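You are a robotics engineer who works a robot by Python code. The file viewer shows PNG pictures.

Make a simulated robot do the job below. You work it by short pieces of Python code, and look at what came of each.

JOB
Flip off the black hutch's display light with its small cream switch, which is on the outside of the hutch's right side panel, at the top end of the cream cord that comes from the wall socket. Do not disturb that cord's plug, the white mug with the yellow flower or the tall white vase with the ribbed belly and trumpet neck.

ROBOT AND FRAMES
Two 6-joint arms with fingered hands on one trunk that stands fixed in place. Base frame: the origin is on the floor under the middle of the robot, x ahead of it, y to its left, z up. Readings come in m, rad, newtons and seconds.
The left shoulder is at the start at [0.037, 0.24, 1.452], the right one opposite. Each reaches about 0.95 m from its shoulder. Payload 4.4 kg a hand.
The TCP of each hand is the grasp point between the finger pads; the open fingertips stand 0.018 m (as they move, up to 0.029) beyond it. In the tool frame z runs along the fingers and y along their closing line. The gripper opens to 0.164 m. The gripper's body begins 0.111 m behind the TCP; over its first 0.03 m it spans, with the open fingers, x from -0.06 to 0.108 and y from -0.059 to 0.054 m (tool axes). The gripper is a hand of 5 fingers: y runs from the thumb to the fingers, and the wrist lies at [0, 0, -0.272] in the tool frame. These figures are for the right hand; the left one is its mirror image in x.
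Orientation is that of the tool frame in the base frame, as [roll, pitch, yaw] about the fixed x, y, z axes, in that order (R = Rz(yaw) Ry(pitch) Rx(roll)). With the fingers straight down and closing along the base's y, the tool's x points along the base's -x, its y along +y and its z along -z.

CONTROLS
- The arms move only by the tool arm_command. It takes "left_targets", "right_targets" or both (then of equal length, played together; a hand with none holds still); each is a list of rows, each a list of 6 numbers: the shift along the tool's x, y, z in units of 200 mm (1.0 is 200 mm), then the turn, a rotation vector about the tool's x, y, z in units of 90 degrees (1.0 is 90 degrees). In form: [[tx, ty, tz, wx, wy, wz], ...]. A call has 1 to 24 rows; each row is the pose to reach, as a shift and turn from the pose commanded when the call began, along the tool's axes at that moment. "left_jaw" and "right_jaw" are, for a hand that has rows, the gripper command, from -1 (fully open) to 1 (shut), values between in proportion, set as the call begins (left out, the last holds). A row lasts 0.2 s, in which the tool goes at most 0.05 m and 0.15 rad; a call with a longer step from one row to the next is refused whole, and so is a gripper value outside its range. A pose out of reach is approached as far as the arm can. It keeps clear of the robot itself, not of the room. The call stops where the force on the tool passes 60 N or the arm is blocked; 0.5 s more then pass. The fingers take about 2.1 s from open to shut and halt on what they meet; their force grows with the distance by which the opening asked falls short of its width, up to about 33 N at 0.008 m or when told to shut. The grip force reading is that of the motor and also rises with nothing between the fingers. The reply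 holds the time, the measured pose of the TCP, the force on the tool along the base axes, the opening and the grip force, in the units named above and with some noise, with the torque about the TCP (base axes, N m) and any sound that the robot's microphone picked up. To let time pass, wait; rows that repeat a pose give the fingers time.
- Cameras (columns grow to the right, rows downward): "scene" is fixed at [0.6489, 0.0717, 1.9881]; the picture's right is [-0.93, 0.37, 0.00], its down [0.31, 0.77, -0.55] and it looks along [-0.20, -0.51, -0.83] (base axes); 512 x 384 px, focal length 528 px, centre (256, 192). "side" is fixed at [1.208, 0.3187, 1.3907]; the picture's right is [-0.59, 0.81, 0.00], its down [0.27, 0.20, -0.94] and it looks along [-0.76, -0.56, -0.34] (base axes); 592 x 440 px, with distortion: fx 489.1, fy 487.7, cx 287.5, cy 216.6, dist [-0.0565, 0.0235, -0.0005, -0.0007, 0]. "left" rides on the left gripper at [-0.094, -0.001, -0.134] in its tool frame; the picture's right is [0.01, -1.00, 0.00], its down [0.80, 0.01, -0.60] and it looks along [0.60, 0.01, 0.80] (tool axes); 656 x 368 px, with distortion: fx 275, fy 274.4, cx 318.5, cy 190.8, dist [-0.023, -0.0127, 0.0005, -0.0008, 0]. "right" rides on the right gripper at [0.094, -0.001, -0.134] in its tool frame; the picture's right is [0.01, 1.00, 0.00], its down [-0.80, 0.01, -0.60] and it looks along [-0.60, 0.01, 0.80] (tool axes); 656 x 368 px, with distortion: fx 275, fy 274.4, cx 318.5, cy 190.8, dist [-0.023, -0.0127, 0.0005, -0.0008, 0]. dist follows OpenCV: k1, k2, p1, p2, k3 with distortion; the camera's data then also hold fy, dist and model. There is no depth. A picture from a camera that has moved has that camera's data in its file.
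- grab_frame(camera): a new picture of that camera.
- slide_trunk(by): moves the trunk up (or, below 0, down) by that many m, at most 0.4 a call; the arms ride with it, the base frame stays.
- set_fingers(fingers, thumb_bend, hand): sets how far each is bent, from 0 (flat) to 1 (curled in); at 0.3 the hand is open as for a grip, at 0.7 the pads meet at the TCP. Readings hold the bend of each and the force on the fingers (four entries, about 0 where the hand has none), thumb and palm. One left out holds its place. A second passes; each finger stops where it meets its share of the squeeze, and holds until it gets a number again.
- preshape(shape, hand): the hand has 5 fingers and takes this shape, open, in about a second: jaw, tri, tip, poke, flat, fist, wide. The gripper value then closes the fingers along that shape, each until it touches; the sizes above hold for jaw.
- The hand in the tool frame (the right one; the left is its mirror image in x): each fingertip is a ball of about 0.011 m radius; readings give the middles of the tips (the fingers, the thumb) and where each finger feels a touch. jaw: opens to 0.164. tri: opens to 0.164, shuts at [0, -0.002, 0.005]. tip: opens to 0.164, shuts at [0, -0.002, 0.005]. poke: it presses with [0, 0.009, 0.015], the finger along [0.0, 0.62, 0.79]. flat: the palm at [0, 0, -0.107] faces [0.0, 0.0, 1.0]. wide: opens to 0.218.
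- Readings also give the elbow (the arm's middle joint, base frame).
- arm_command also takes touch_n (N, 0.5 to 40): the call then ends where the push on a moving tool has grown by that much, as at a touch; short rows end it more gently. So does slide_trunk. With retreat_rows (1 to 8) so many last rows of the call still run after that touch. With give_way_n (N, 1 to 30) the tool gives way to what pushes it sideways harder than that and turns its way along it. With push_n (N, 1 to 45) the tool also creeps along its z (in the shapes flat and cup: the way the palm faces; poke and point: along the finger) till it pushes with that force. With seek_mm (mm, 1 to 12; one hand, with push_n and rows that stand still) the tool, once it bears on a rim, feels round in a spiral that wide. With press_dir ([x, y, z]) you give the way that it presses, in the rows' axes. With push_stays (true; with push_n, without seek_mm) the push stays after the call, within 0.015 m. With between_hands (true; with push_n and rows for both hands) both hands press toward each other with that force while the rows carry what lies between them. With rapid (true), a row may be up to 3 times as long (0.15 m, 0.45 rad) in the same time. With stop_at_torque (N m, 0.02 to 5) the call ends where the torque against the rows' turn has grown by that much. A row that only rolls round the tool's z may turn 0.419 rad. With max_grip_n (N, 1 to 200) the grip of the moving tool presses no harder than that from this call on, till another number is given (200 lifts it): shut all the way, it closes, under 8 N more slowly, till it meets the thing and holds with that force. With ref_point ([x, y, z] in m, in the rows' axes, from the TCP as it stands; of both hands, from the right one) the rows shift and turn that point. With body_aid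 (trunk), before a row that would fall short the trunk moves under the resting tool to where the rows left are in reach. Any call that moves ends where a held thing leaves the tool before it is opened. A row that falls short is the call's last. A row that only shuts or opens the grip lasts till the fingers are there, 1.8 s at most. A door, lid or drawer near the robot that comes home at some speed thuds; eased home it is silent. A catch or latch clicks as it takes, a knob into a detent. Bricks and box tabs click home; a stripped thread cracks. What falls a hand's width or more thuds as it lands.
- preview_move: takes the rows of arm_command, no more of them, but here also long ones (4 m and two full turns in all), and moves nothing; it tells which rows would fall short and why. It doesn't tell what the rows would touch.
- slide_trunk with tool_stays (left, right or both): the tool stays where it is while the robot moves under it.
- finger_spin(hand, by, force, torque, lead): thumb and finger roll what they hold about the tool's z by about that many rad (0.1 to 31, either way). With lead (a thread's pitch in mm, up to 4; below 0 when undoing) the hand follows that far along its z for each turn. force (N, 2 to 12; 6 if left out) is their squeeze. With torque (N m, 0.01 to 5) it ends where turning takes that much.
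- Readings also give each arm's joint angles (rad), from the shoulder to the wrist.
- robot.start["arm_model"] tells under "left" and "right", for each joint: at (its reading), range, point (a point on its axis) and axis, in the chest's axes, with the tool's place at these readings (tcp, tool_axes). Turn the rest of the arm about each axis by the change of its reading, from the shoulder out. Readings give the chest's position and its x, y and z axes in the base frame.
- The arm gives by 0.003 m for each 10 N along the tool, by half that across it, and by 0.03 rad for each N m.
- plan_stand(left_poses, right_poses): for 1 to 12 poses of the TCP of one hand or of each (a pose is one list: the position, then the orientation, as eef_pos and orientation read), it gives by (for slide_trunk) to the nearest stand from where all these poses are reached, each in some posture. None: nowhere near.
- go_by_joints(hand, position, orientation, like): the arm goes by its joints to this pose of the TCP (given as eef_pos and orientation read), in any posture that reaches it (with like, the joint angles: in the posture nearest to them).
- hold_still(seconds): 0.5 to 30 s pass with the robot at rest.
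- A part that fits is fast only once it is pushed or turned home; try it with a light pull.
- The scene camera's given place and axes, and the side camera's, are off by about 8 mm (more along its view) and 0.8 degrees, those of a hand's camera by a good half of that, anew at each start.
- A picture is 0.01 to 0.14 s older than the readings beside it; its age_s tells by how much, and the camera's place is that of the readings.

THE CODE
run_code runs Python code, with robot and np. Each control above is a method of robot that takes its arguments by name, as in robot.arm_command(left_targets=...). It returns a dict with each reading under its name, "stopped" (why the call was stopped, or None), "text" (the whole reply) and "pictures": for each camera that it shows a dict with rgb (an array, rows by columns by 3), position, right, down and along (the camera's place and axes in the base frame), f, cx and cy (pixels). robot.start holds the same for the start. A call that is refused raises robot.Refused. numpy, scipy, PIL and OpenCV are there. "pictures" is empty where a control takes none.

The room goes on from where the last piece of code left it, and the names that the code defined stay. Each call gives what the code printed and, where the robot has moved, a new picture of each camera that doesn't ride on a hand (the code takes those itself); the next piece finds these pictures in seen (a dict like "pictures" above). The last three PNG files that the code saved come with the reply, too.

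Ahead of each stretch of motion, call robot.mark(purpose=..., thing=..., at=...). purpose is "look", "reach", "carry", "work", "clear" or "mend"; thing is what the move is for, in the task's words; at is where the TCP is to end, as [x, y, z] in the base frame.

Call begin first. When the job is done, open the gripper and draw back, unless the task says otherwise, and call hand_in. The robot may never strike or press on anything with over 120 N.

Request:
begin()

```text
The code runs in /workdir/runs/start0.
clock: 0.0
left_eef_pos: [0.6541, 0.2408, 1.0537]
left_orientation: [3.141, 0.0, 3.14]
left_ft_force: [0.1, -0.6, -0.6]
left_torque: [-0.03, -0.02, 0.02]
left_grip_width: 0.1641
left_grip_force: 0.1
left_shape: jaw
left_bend: [0.3, 0.3]
left_finger forces: [0.0, 0.0, 0.1, 0.0, 0.0, 0.0]
left_fingertips: [[-0.0429, 0.0932, 0.0063], [-0.0141, 0.0933, 0.0053], [0.0138, 0.0931, 0.0057], [0.043, 0.0929, 0.0062], [0.0, -0.0973, 0.0027]]
left_joint angles: [0.881, 0.241, 0.0, 1.04, 0.278, -1.89, 1.709]
left_elbow: [0.3278, 0.2791, 1.2562]
right_eef_pos: [0.3747, -0.5692, 1.2001]
right_orientation: [-3.141, -0.003, 3.141]
right_ft_force: [0.0, 0.4, 0.1]
right_torque: [-0.01, -0.02, 0.0]
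right_grip_width: 0.1639
right_grip_force: 0.1
right_shape: jaw
right_bend: [0.3, 0.3]
right_finger forces: [0.0, 0.0, 0.0, 0.1, 0.0, 0.1]
right_fingertips: [[0.0433, 0.0926, 0.0071], [0.0141, 0.0933, 0.007], [-0.014, 0.0933, 0.0069], [-0.043, 0.0927, 0.007], [-0.0002, -0.0956, 0.0042]]
right_joint angles: [-0.222, 1.916, 0.0, 1.773, -1.269, 1.292, 1.703]
right_elbow: [0.051, -0.5745, 1.5586]
trunk travel left (down, up): [-0.696, 0.046]
chest position: [0.0084, -0.0043, 1.4427]
chest axes: [[1.0, -0.0004, -0.0065], [0.0004, 1.0, 0.0025], [0.0065, -0.0025, 1.0]]
at 0 s; pictures: scene, side
```

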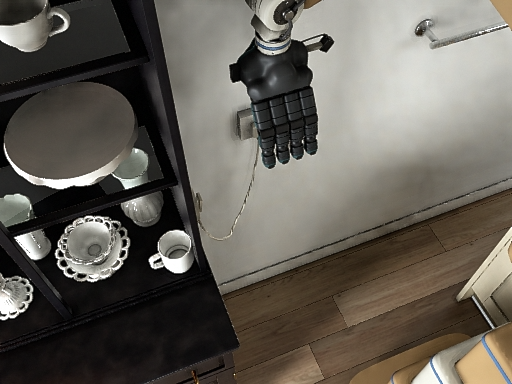

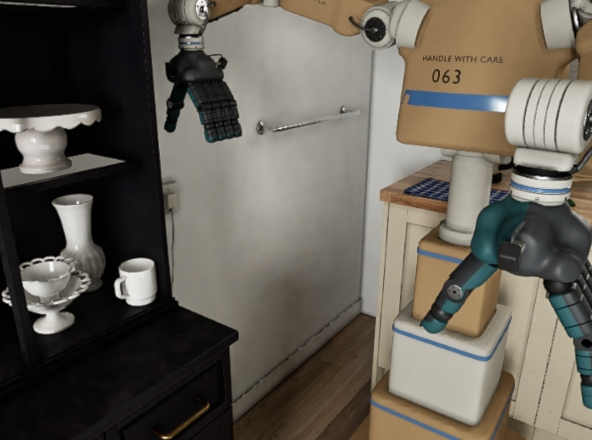

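```python
from PIL import Image
import cv2
print(robot.start.keys())
P={}
for c in ['scene','side','right','left']:
    r=robot.grab_frame(camera=c)
    P[c]=r['pictures'][c]
    print(c,{k:v for k,v in P[c].items() if k!='rgb'})
Image.fromarray(P['right']['rgb']).resize((1312,736),Image.LANCZOS).save('right.png')
Image.fromarray(P['scene']['rgb'][80:320,130:330]).resize((1000,1200),Image.LANCZOS).save('scene_c.png')
Image.fromarray(P['side']['rgb'][130:370,70:270]).resize((1000,1200),Image.LANCZOS).save('side_c.png')
print(robot.start['arm_model'])
```

```text
dict_keys(['stopped', 'text', 'clock', 'left_eef_pos', 'left_orientation', 'left_ft_force', 'left_torque', 'left_grip_width', 'left_grip_force', 'left_shape', 'left_bend', 'left_finger forces', 'left_fingertips', 'left_joint angles', 'left_elbow', 'right_eef_pos', 'right_orientation', 'right_ft_force', 'right_torque', 'right_grip_width', 'right_grip_force', 'right_shape', 'right_bend', 'right_finger forces', 'right_fingertips', 'right_joint angles', 'right_elbow', 'trunk travel left (down, up)', 'chest position', 'chest axes', 'pictures', 'arm_model'])
scene {'position': array([0.6489, 0.0717, 1.9881]), 'right': array([-0.9294,  0.3692,  0.    ]), 'down': array([ 0.3075,  0.7742, -0.5533]), 'along': array([-0.2043, -0.5142, -0.833 ]), 'f': 527.5, 'cx': 256.0, 'cy': 192.0, 'age_s': 0.036}
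side {'position': array([1.208 , 0.3187, 1.3907]), 'right': array([-0.5912,  0.8065,  0.    ]), 'down': array([ 0.2705,  0.1983, -0.9421]), 'along': array([-0.7598, -0.557 , -0.3353]), 'f': 489.1, 'cx': 287.5, 'cy': 216.6, 'fy': 487.7, 'dist': array([-0.0565,  0.0235, -0.0005, -0.0007,  0.    ]), 'model': 'radial', 'age_s': 0.022}
right {'position': array([ 0.2824, -0.5711,  1.3347]), 'right': array([-0.0108,  0.9999,  0.0012]), 'down': array([0.8021, 0.0079, 0.5971]), 'along': array([ 0.597 ,  0.0074, -0.8022]), 'f': 275.0, 'cx': 318.5, 'cy': 190.8, 'fy': 274.4, 'dist': array([-0.023 , -0.0127,  0.0005, -0.0008,  0.    ]), 'model': 'radial', 'age_s': 0.027}
left {'position': array([0.747 , 0.2401, 1.1878]), 'right': array([-0.0123, -0.9999, -0.0011]), 'down': array([-0.7985,  0.0092,  0.6021]), 'along': array([-0.6019,  0.0083, -0.7985]), 'f': 275.0, 'cx': 318.5, 'cy': 190.8, 'fy': 274.4, 'dist': array([-0.023 , -0.0127,  0.0005, -0.0008,  0.    ]), 'model': 'radial', 'age_s': 0.022}
{'left': {'at': [0.88174, 0.24155, 0.0, 1.03987, 0.27821, -1.89106, 1.70903], 'range': [[-1.15192, 2.96706], [-0.40143, 2.56563], [0.0, 0.0], [0.03491, 2.51327], [-2.86234, 2.86234], [-2.00713, 2.00713], [-3.00197, 3.00197]], 'point': [[0.0114, 0.174, 0.0007], [0.0278, 0.2437, 0.008], [0.1099, 0.2575, -0.0577], [0.321, 0.2827, -0.1881], [0.4296, 0.2763, -0.1821], [0.6375, 0.2476, -0.1098], [0.6381, 0.2474, -0.1648]], 'axis': [[0.0017, -0.9561, -0.2932], [0.6314, -0.2263, 0.7417], [0.0, 0.0, 0.0], [-0.0436, -0.9653, -0.2574], [-0.9365, 0.1292, -0.3259], [-0.1374, -0.9905, 0.0023], [-0.0113, 0.0039, 0.9999]], 'slides': [False, False, False, False, False, False, False], 'tcp': [0.6405, 0.2465, -0.3818], 'tool_axes': [[-0.9999, -0.0004, -0.0113], [-0.0004, 1.0, -0.0039], [0.0113, -0.0039, -0.9999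]]}, 'right': {'at': [-0.22078, 1.91655, 0.0, 1.77378, -1.26816, 1.29085, 1.70362], 'range': [[-1.15192, 2.96706], [-0.40143, 2.56563], [0.0, 0.0], [0.03491, 2.51327], [-2.86234, 2.86234], [-2.00713, 2.00713], [-3.00197, 3.00197]], 'point': [[0.0114, -0.1668, 0.0016], [0.0068, -0.2387, 0.0022], [0.0076, -0.3384, 0.0383], [0.0397, -0.5732, 0.1162], [0.1458, -0.5888, 0.0973], [0.3578, -0.5609, 0.0379], [0.3584, -0.5612, -0.0171]], 'axis': [[-0.0018, -0.9546, 0.2979], [-0.9769, 0.0652, 0.2033], [0.0, 0.0, 0.0], [0.2133, 0.334, 0.9181], [0.9553, 0.1257, -0.2677], [-0.132, 0.9912, -0.0053], [0.0096, -0.0041, -0.9999]], 'slides': [False, False, False, False, False, False, False], 'tcp': [0.3604, -0.5621, -0.2341], 'tool_axes': [[-1.0, 0.0004, -0.0096], [0.0005, 1.0, -0.0041], [0.0096, -0.0041, -0.9999]]}}
at 0 s; pictures: right.png, scene_c.png, side_c.png
```

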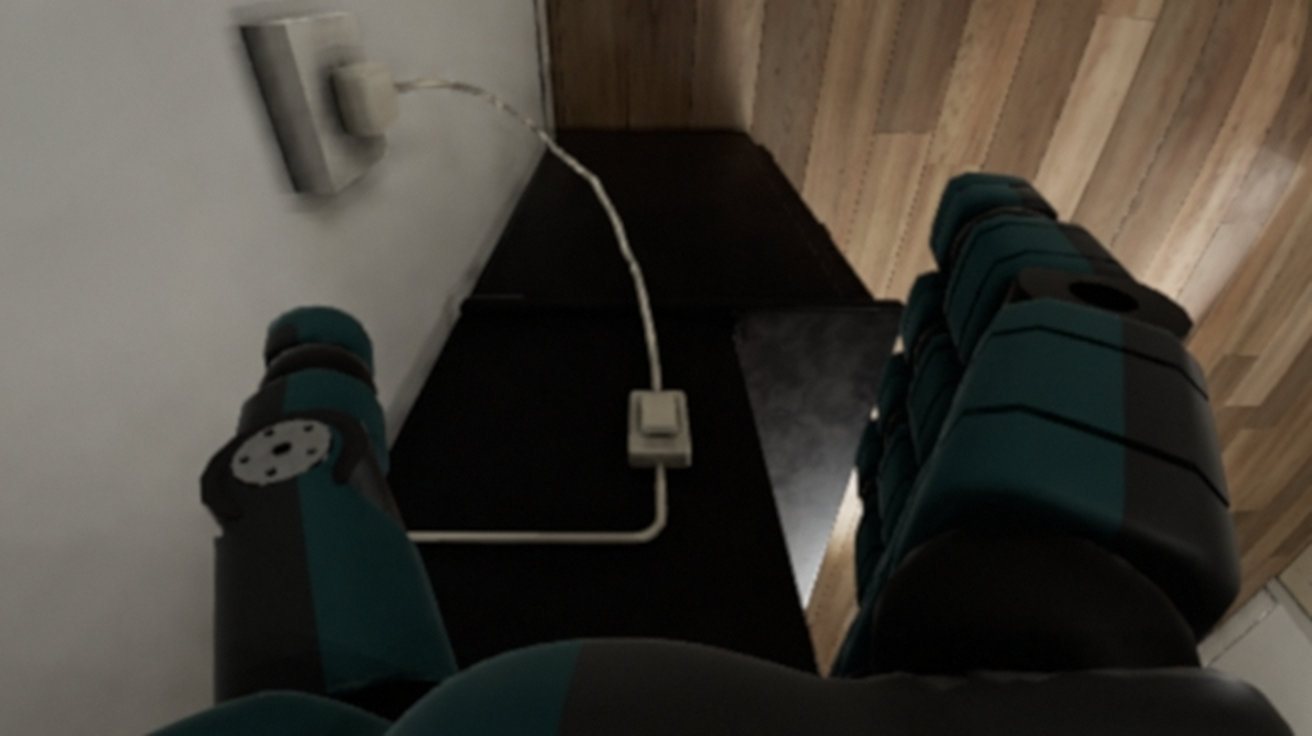

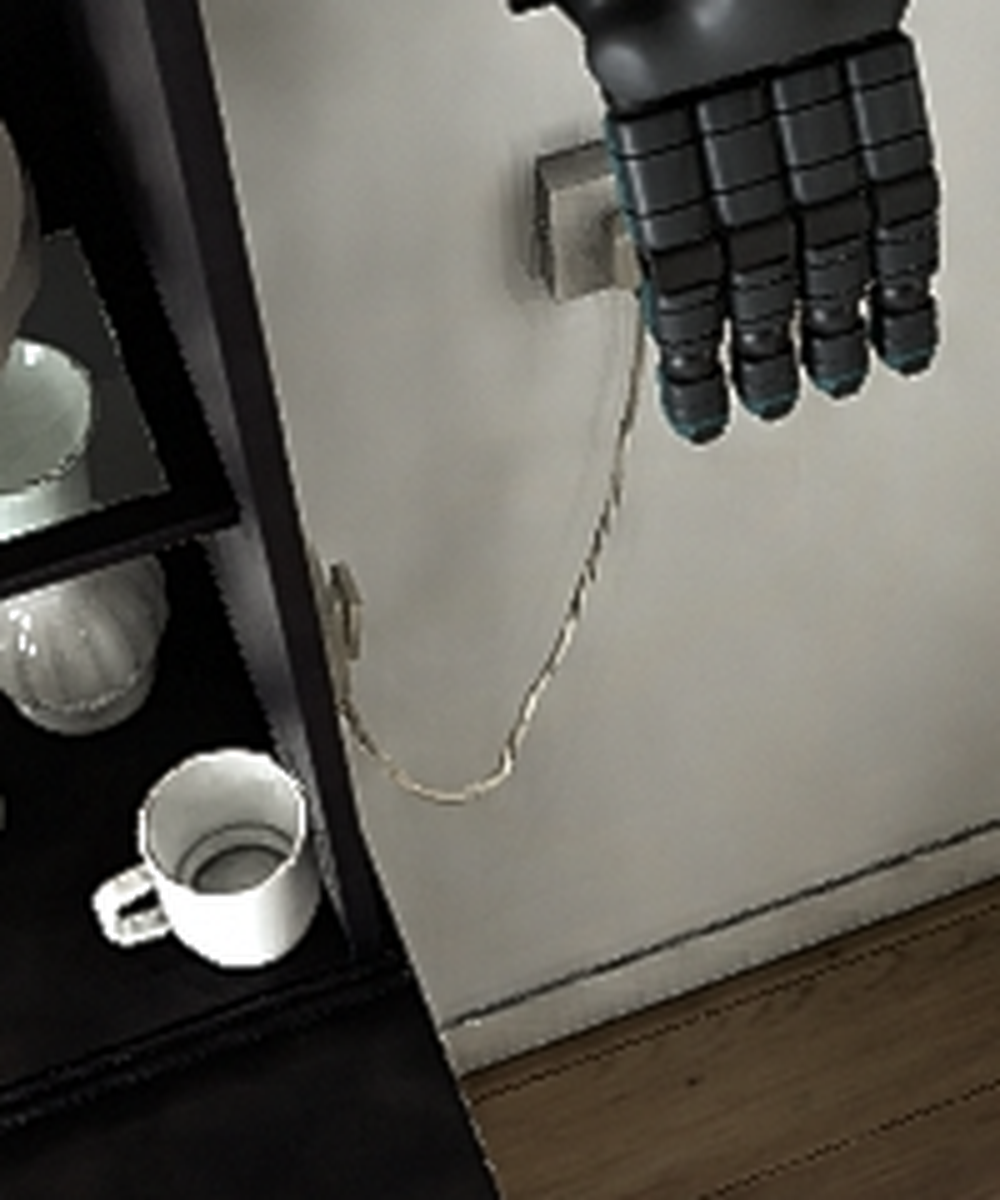

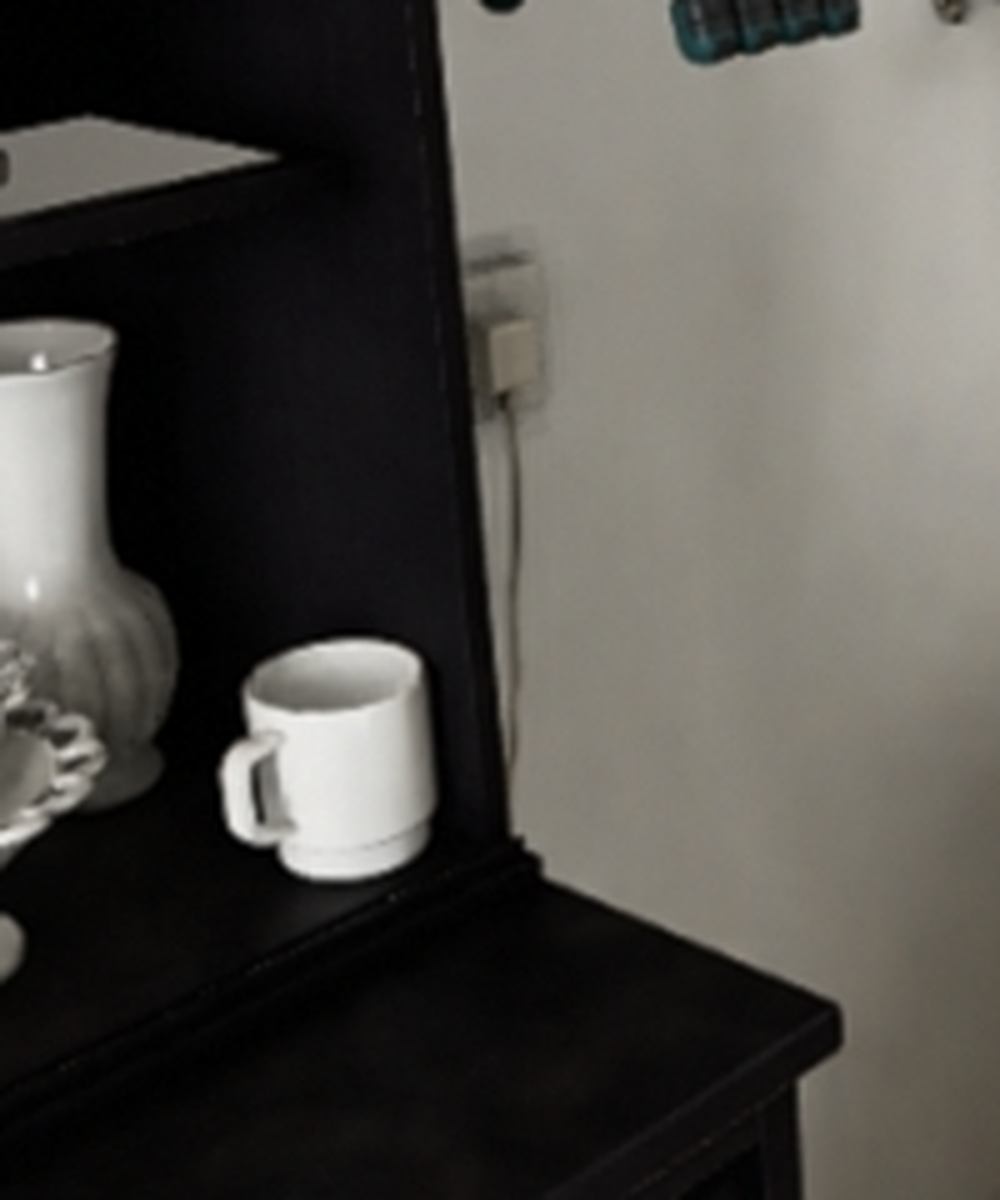

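```python
def ray(p,u,v):
    f=p['f'];fy=p.get('fy',f)
    K=np.array([[f,0,p['cx']],[0,fy,p['cy']],[0,0,1]])
    d=p.get('dist',np.zeros(5))
    n=cv2.undistortPoints(np.array([[[u,v]]],float),K,np.array(d,float))[0,0]
    r=n[0]*p['right']+n[1]*p['down']+p['along']
    return np.array(p['position']),r/np.linalg.norm(r)
def tri(*rs):
    A=np.zeros((3,3));b=np.zeros(3)
    for o,d in rs:
        M=np.eye(3)-np.outer(d,d);A+=M;b+=M@o
    x=np.linalg.solve(A,b)
    return x,[np.linalg.norm(np.cross(x-o,d)) for o,d in rs]
def proj(p,X):
    X=np.array(X,float)-p['position']
    c=np.array([X@p['right'],X@p['down'],X@p['along']])
    f=p['f'];fy=p.get('fy',f)
    K=np.array([[f,0,p['cx']],[0,fy,p['cy']],[0,0,1]])
    return cv2.projectPoints(c[None],np.zeros(3),np.zeros(3),K,np.array(p.get('dist',np.zeros(5)),float))[0][0,0]
def avg(c,n=8):
    ims=[];
    for i in range(n):
        p=robot.grab_frame(camera=c)['pictures'][c]; ims.append(p['rgb'].astype(float))
    p=dict(p);p['rgb']=np.mean(ims,0)
    return p
def crop(p,x0,y0,x1,y1,s,name,g=1.0):
    im=(255*(np.clip(p['rgb'][y0:y1,x0:x1]/255.,0,1))**g).astype(np.uint8)
    Image.fromarray(im).resize(((x1-x0)*s,(y1-y0)*s),Image.BICUBIC).save(name)
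A={c:avg(c) for c in ['scene','side','right']}
crop(A['right'],295,180,365,250,14,'sw.png')
crop(A['scene'],175,175,225,245,14,'sw_scene.png',0.8)
crop(A['right'],0,0,656,368,2,'right_g.png',0.5)
print('switch',tri(ray(A['scene'],199.5,202),ray(A['right'],329.5,208)))
print('plug',tri(ray(A['side'],172.5,201),ray(A['right'],188,50)))
```

```text
switch (array([ 0.53864121, -0.54810309,  1.02636617]), [np.float64(0.005172202644821147), np.float64(0.005172202644821274)])
plug (array([ 0.34054568, -0.7247472 ,  0.97028434]), [np.float64(0.003161150123145546), np.float64(0.0031611501231458847)])
at 0 s; pictures: sw.png, sw_scene.png, right_g.png
```

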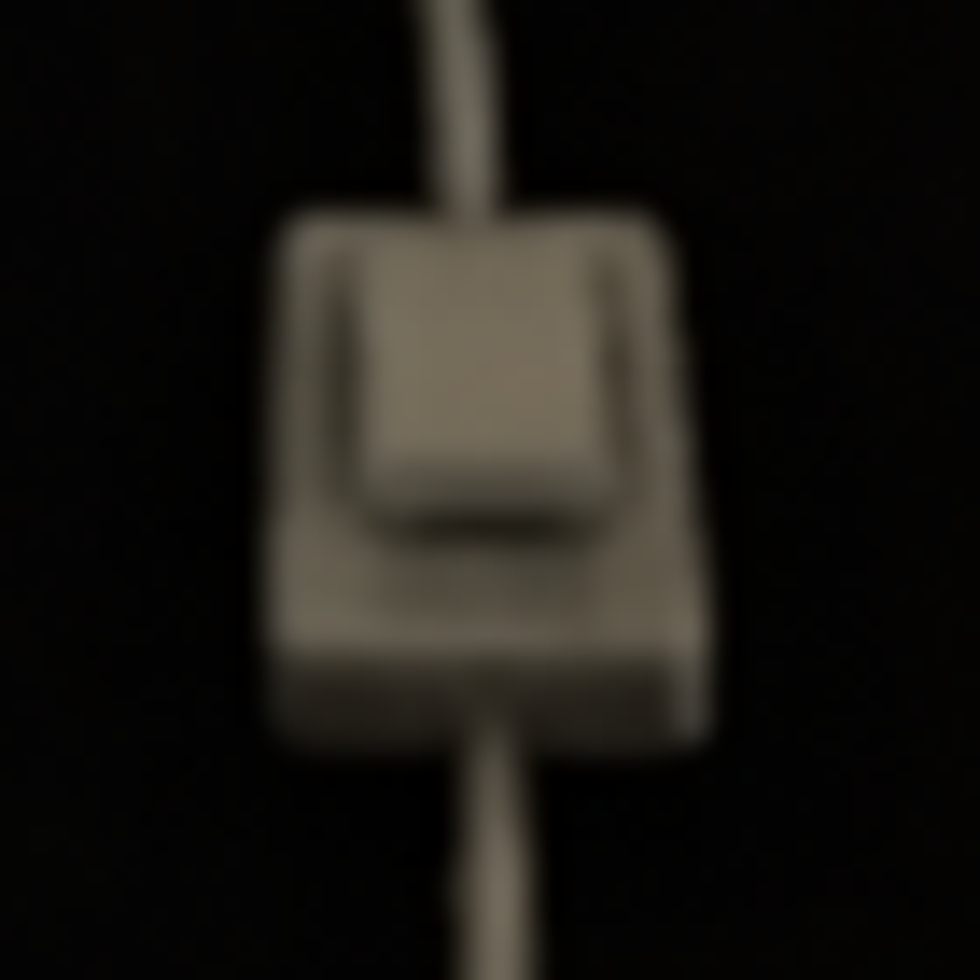

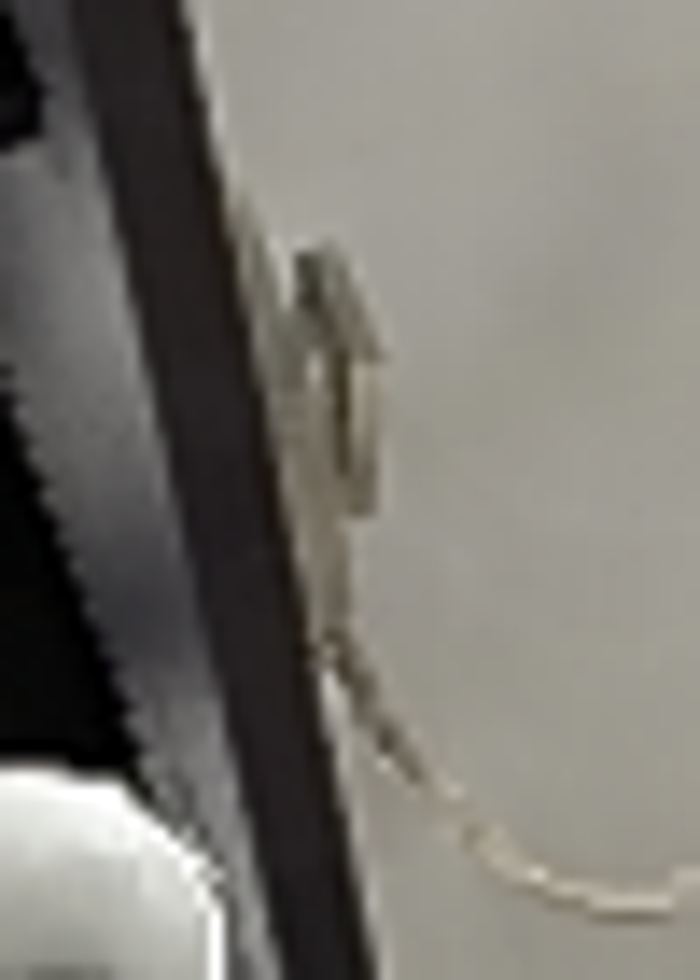

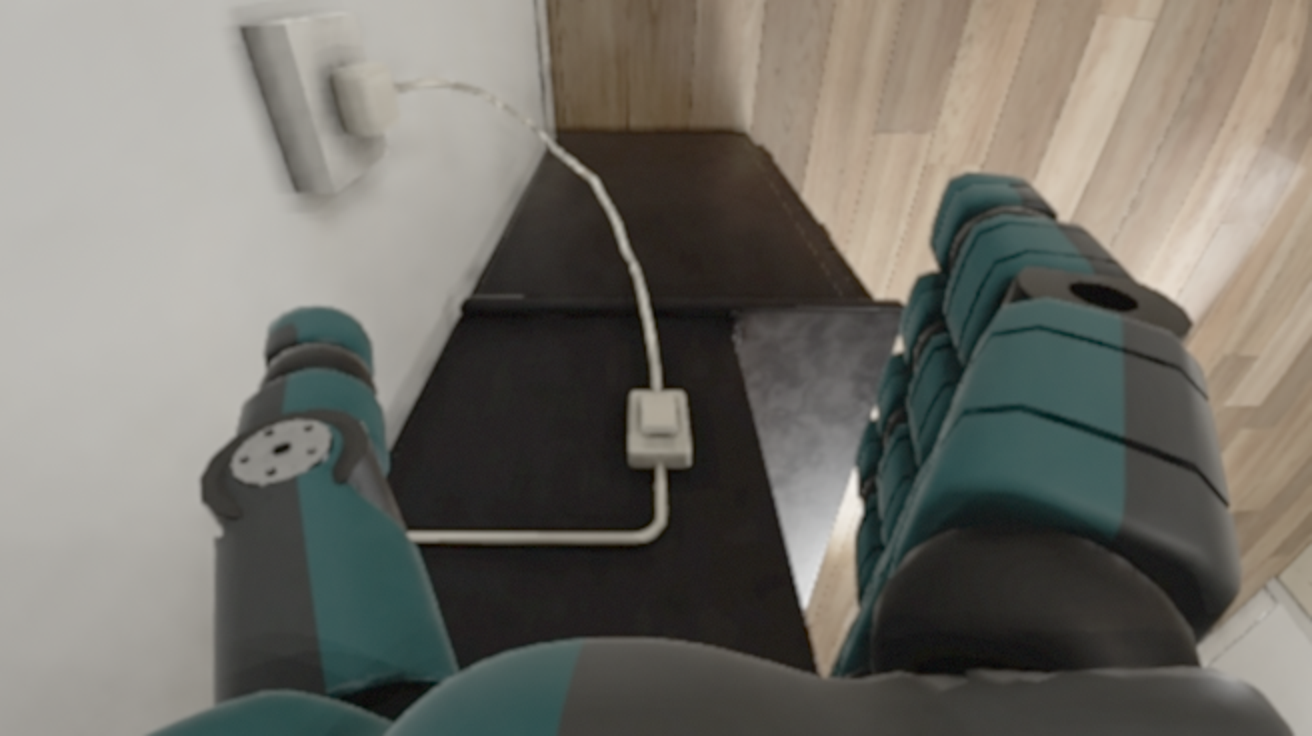

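```python
from scipy.spatial.transform import Rotation as Rot
s=robot.start
def RT(s,h='right'):
    return Rot.from_euler('xyz',s[h+'_orientation']).as_matrix(),np.array(s[h+'_eef_pos'])
R0,T0=RT(s)
tips=[T0+R0@np.array(t) for t in s['right_fingertips']]
def overlay(p,pts,x0,y0,x1,y1,sc,name,g=0.7,rad=None):
    im=(255*(np.clip(p['rgb'][y0:y1,x0:x1]/255.,0,1))**g).astype(np.uint8)
    im=np.array(Image.fromarray(im).resize(((x1-x0)*sc,(y1-y0)*sc),Image.BICUBIC))
    for X in pts:
        u,v=proj(p,X)
        c=(int((u+.5-x0)*sc),int((v+.5-y0)*sc))
        r=3 if rad is None else int(rad*p['f']/((np.array(X)-p['position'])@p['along'])*sc)
        cv2.circle(im,c,r,(255,0,0),1)
    Image.fromarray(im).save(name)
overlay(A['scene'],tips,220,90,340,180,8,'o1.png',rad=0.011)
overlay(A['side'],tips,150,70,260,160,8,'o2.png',rad=0.011)
overlay(A['right'],tips,0,0,656,368,2,'o3.png',rad=0.011)
print('top near',tri(ray(A['scene'],202.0,200.1),ray(A['right'],338.1,212.7)))
print('top far',tri(ray(A['scene'],198.6,191.9),ray(A['right'],320.4,212.7)))
print('bot near',tri(ray(A['scene'],201.1,211.3),ray(A['right'],336.6,196.6)))
def onplane(r,ax,val):
    o,d=r;return o+d*(val-o[ax])/d[ax]
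for uv in [(278,65.5),(374,65.5),(274,0)]:
    print('floor',uv,onplane(ray(A['right'],*uv),2,0))
print('counter front corner',tri(ray(A['scene'],238,343),ray(A['side'],238,331)))
print('panel foot',tri(ray(A['scene'],211,274),ray(A['side'],173,299),ray(A['right'],367,156)))
```

```text
top near (array([ 0.53355831, -0.53797562,  1.04391597]), [np.float64(0.0036908018637123114), np.float64(0.0036908018637122567)])
top far (array([ 0.53382532, -0.5620399 ,  1.04314042]), [np.float64(0.004468284223322947), np.float64(0.004468284223322796)])
bot near (array([ 0.53908605, -0.53793472,  1.00078308]), [np.float64(0.0030825168552004764), np.float64(0.0030825168552004335)])
floor (278, 65.5) [ 0.56738815 -0.74987161  0.        ]
floor (374, 65.5) [ 0.5621698  -0.31416278  0.        ]
floor (274, 0) [ 0.31696557 -0.74789717  0.        ]
counter front corner (array([ 0.54997304, -0.2911974 ,  0.81495276]), [np.float64(0.0020583759786120272), np.float64(0.0020583759786120086)])
panel foot (array([ 0.56036668, -0.46823555,  0.83758606]), [np.float64(0.010735932905786522), np.float64(0.010325768016013419), np.float64(0.0013325206238484783)])
at 0 s; pictures: o1.png, o2.png, o3.png
```

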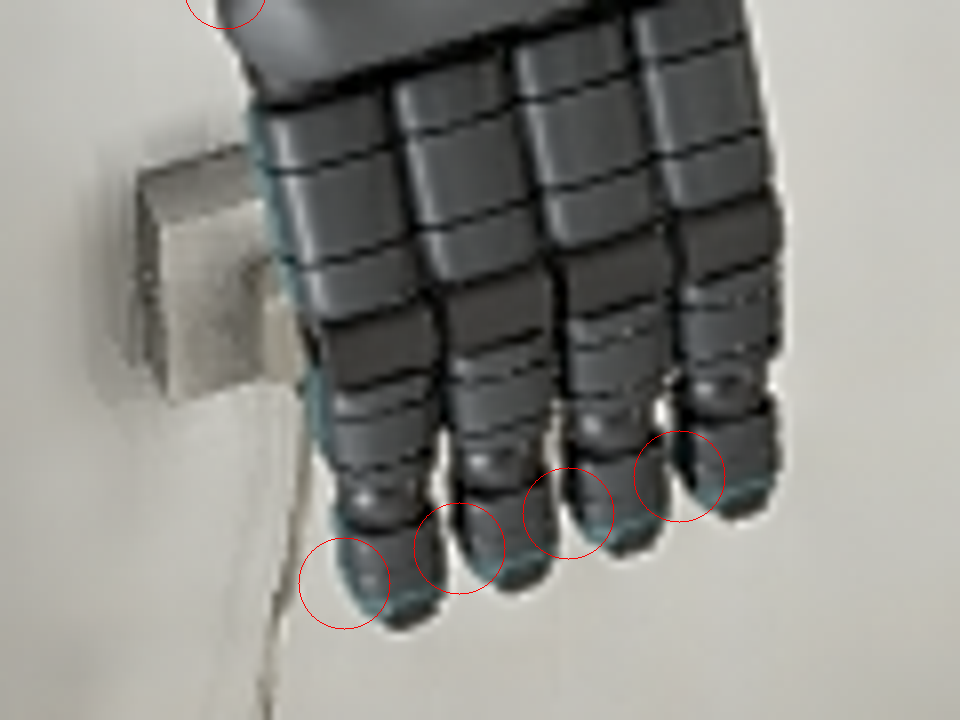

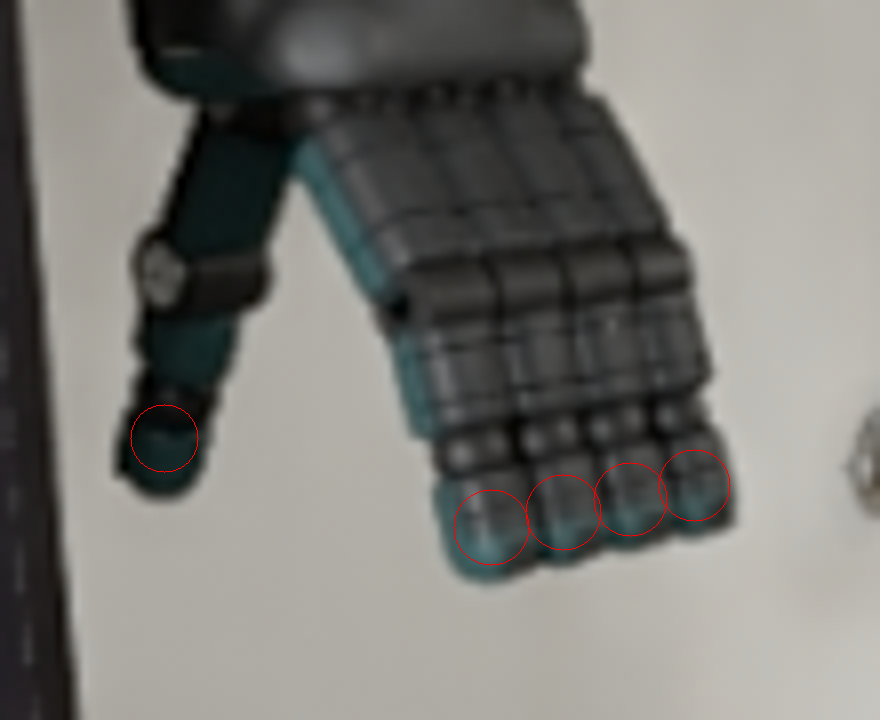

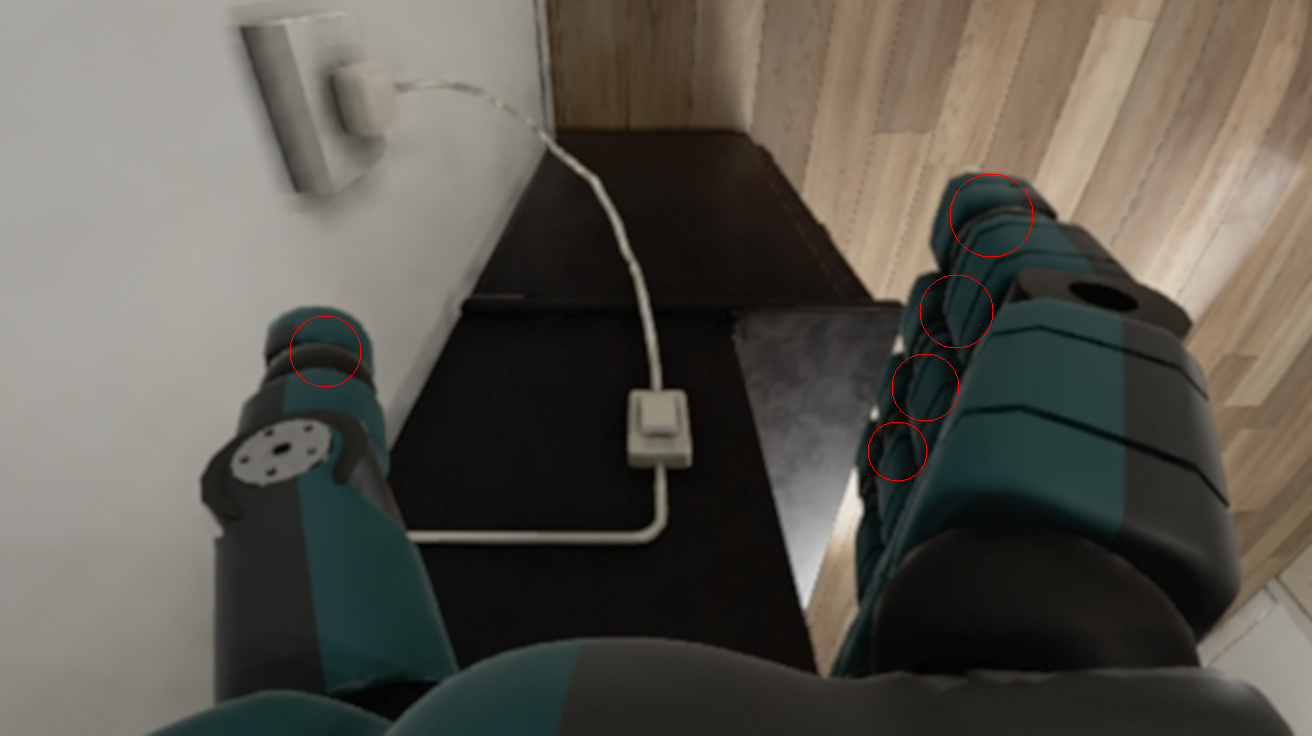

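```python
sc=lambda u,v: ray(A['scene'],u-6.3,v+0.5)
print('top near',tri(sc(202.0,200.1),ray(A['right'],338.1,212.7)))
print('top far',tri(sc(198.6,191.9),ray(A['right'],320.4,212.7)))
print('bot near',tri(sc(201.1,211.3),ray(A['right'],336.6,196.6)))
robot.mark(purpose='reach',thing='small cream switch',at=[0.49,-0.55,1.03])
r=robot.preshape(shape='poke',hand='right')
print(r['text'])
B={c:avg(c,4) for c in ['scene','side','right']}
crop(B['right'],0,0,656,368,2,'r.png',0.6)
crop(B['side'],140,0,280,170,6,'s.png',0.6)
crop(B['scene'],200,0,360,190,6,'sc.png',0.6)
```

```text
top near (array([ 0.54327499, -0.54073304,  1.03789066]), [np.float64(0.0012308755795765985), np.float64(0.0012308755795764515)])
top far (array([ 0.54390744, -0.56539639,  1.03644916]), [np.float64(0.0002795678278380641), np.float64(0.000279567827837908)])
bot near (array([ 0.54884726, -0.54091177,  0.99412633]), [np.float64(0.0021640801677781803), np.float64(0.0021640801677779748)])
clock: 1.6
left_eef_pos: [0.6543, 0.2413, 1.0536]
left_orientation: [3.141, 0.0, 3.14]
left_ft_force: [0.2, -0.5, -0.4]
left_torque: [0.0, 0.02, 0.02]
left_grip_width: 0.1641
left_grip_force: 0.0
left_shape: jaw
left_bend: [0.3, 0.3]
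left_finger forces: [0.0, 0.0, 0.1, 0.0, 0.1, 0.0]
left_fingertips: [[-0.0429, 0.0932, 0.0063], [-0.0141, 0.0933, 0.0053], [0.0138, 0.0931, 0.0057], [0.043, 0.0929, 0.0062], [0.0, -0.0973, 0.0027]]
left_joint angles: [0.883, 0.241, 0.0, 1.037, 0.278, -1.89, 1.707]
left_elbow: [0.3287, 0.2781, 1.2555]
right_eef_pos: [0.3746, -0.569, 1.2006]
right_orientation: [3.141, -0.005, 3.141]
right_ft_force: [0.4, 0.6, 0.6]
right_torque: [0.01, 0.0, 0.01]
right_grip_width: 0.0
right_grip_force: 0.1
right_shape: poke
right_bend: [0.61, 0.71]
right_finger forces: [0.1, 0.1, 0.0, 0.1, 0.0, 0.0]
right_fingertips: [[0.0435, 0.0341, -0.0093], [0.0141, 0.0341, -0.0093], [-0.0139, 0.0335, -0.0103], [-0.0434, 0.0343, -0.0101], [-0.0006, 0.0243, -0.0116]]
right_joint angles: [-0.216, 1.913, 0.0, 1.773, -1.271, 1.299, 1.703]
right_elbow: [0.0508, -0.5764, 1.5572]
trunk travel left (down, up): [-0.696, 0.046]
chest position: [0.0084, -0.0043, 1.4427]
chest axes: [[1.0, 0.0, -0.0065], [0.0, 1.0, 0.0025], [0.0065, -0.0025, 1.0]]
at 2 s; pictures: scene, side, r.png, s.png, sc.png
```

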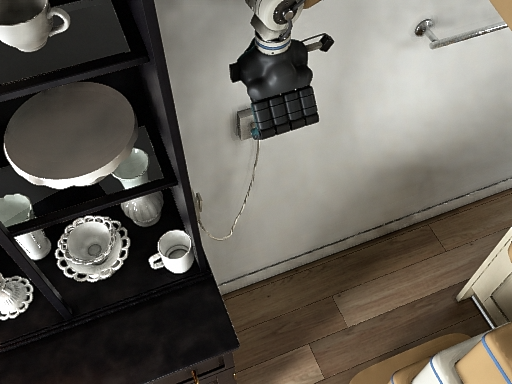

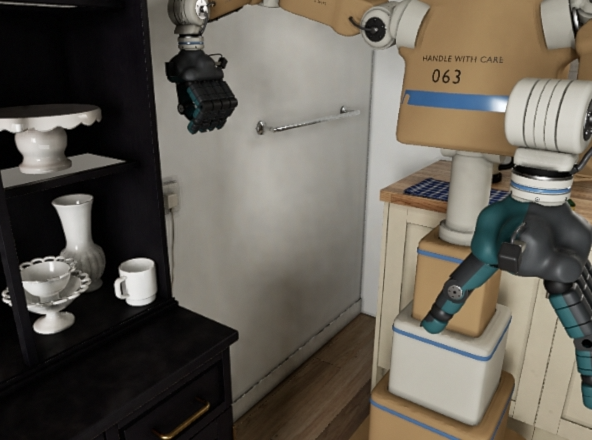

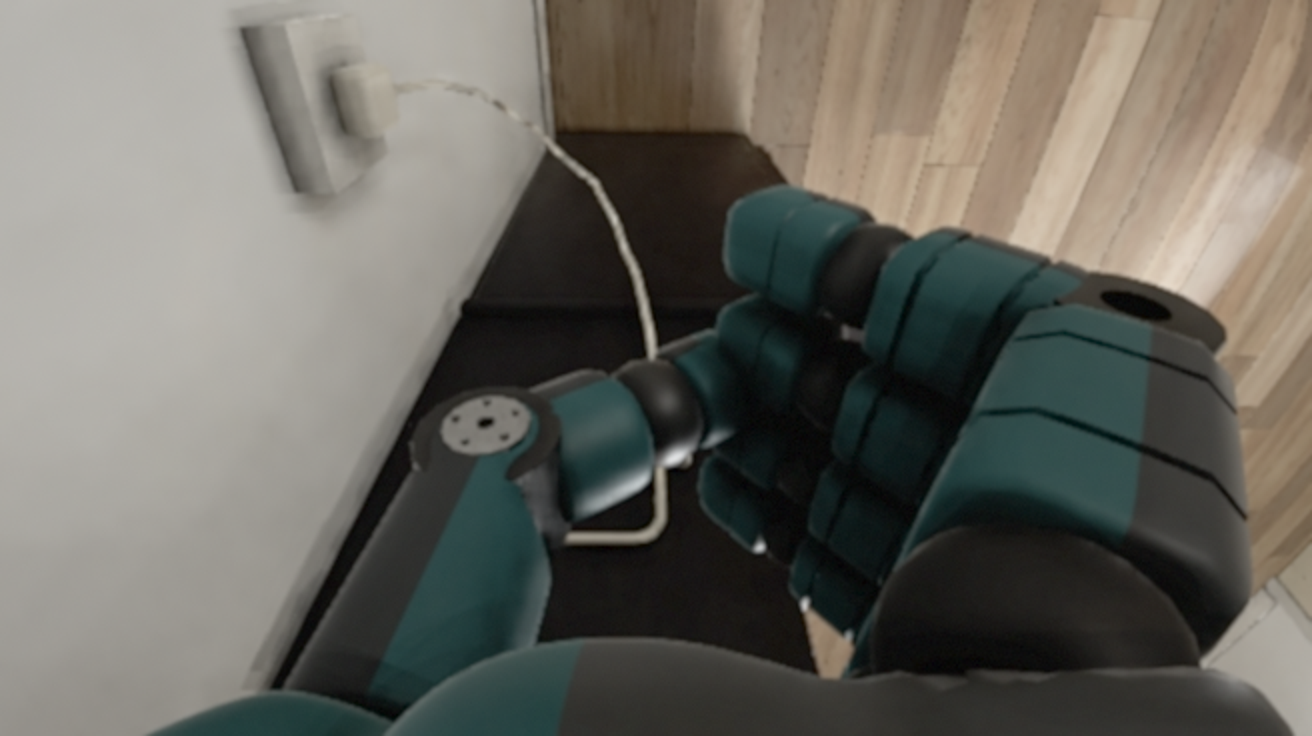

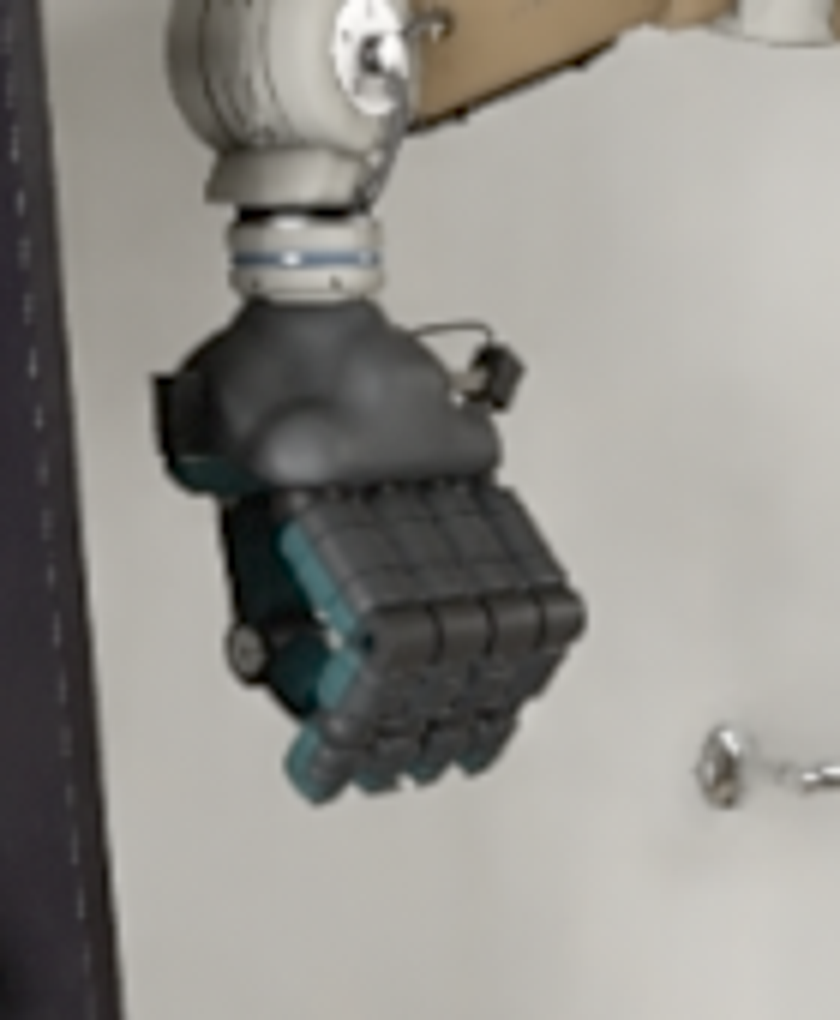

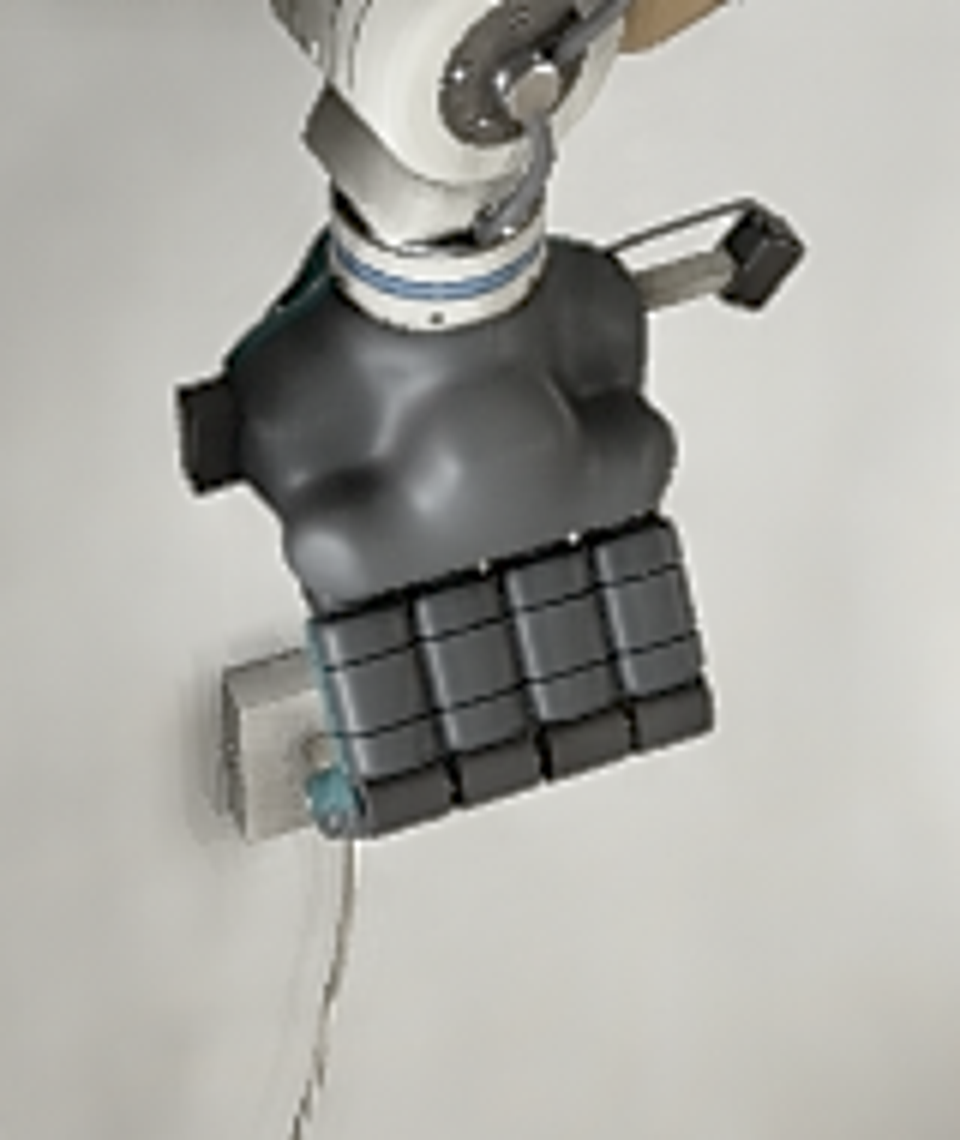

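```python
r=robot.grab_frame(camera='right')
print(r['text'])
print(r.keys())
R1,T1=RT(r) if 'right_eef_pos' in r else (R0,T0)
if 'right_fingertips' in r:
    tips=[T1+R1@np.array(t) for t in r['right_fingertips']]+[T1+R1@np.array([0,0.009,0.015])]
    overlay(r['pictures']['right'],tips,200,60,520,320,4,'o3.png',rad=0.011,g=0.5)
    overlay(avg('side'),tips,150,70,260,160,8,'o2.png',rad=0.011,g=0.5)
```

```text
taken
dict_keys(['stopped', 'text', 'taken', 'pictures'])
at 2 s; pictures: none, as the robot has not moved
```

```python
ft=[[0.0435, 0.0341, -0.0093], [0.0141, 0.0341, -0.0093], [-0.0139, 0.0335, -0.0103], [-0.0434, 0.0343, -0.0101], [-0.0006, 0.0243, -0.0116]]
R1=Rot.from_euler('xyz',[3.141,-0.005,3.141]).as_matrix();T1=np.array([0.3746,-0.569,1.2006])
tips=[T1+R1@np.array(t) for t in ft]+[T1+R1@np.array([0,0.002,0.0063])]
C={c:avg(c,6) for c in ['side','right']}
overlay(C['right'],tips,200,60,520,320,4,'o3.png',rad=0.011,g=0.5)
overlay(C['side'],tips,150,70,260,160,10,'o2.png',rad=0.011,g=0.5)
```

```text
at 2 s; pictures: o3.png, o2.png
```

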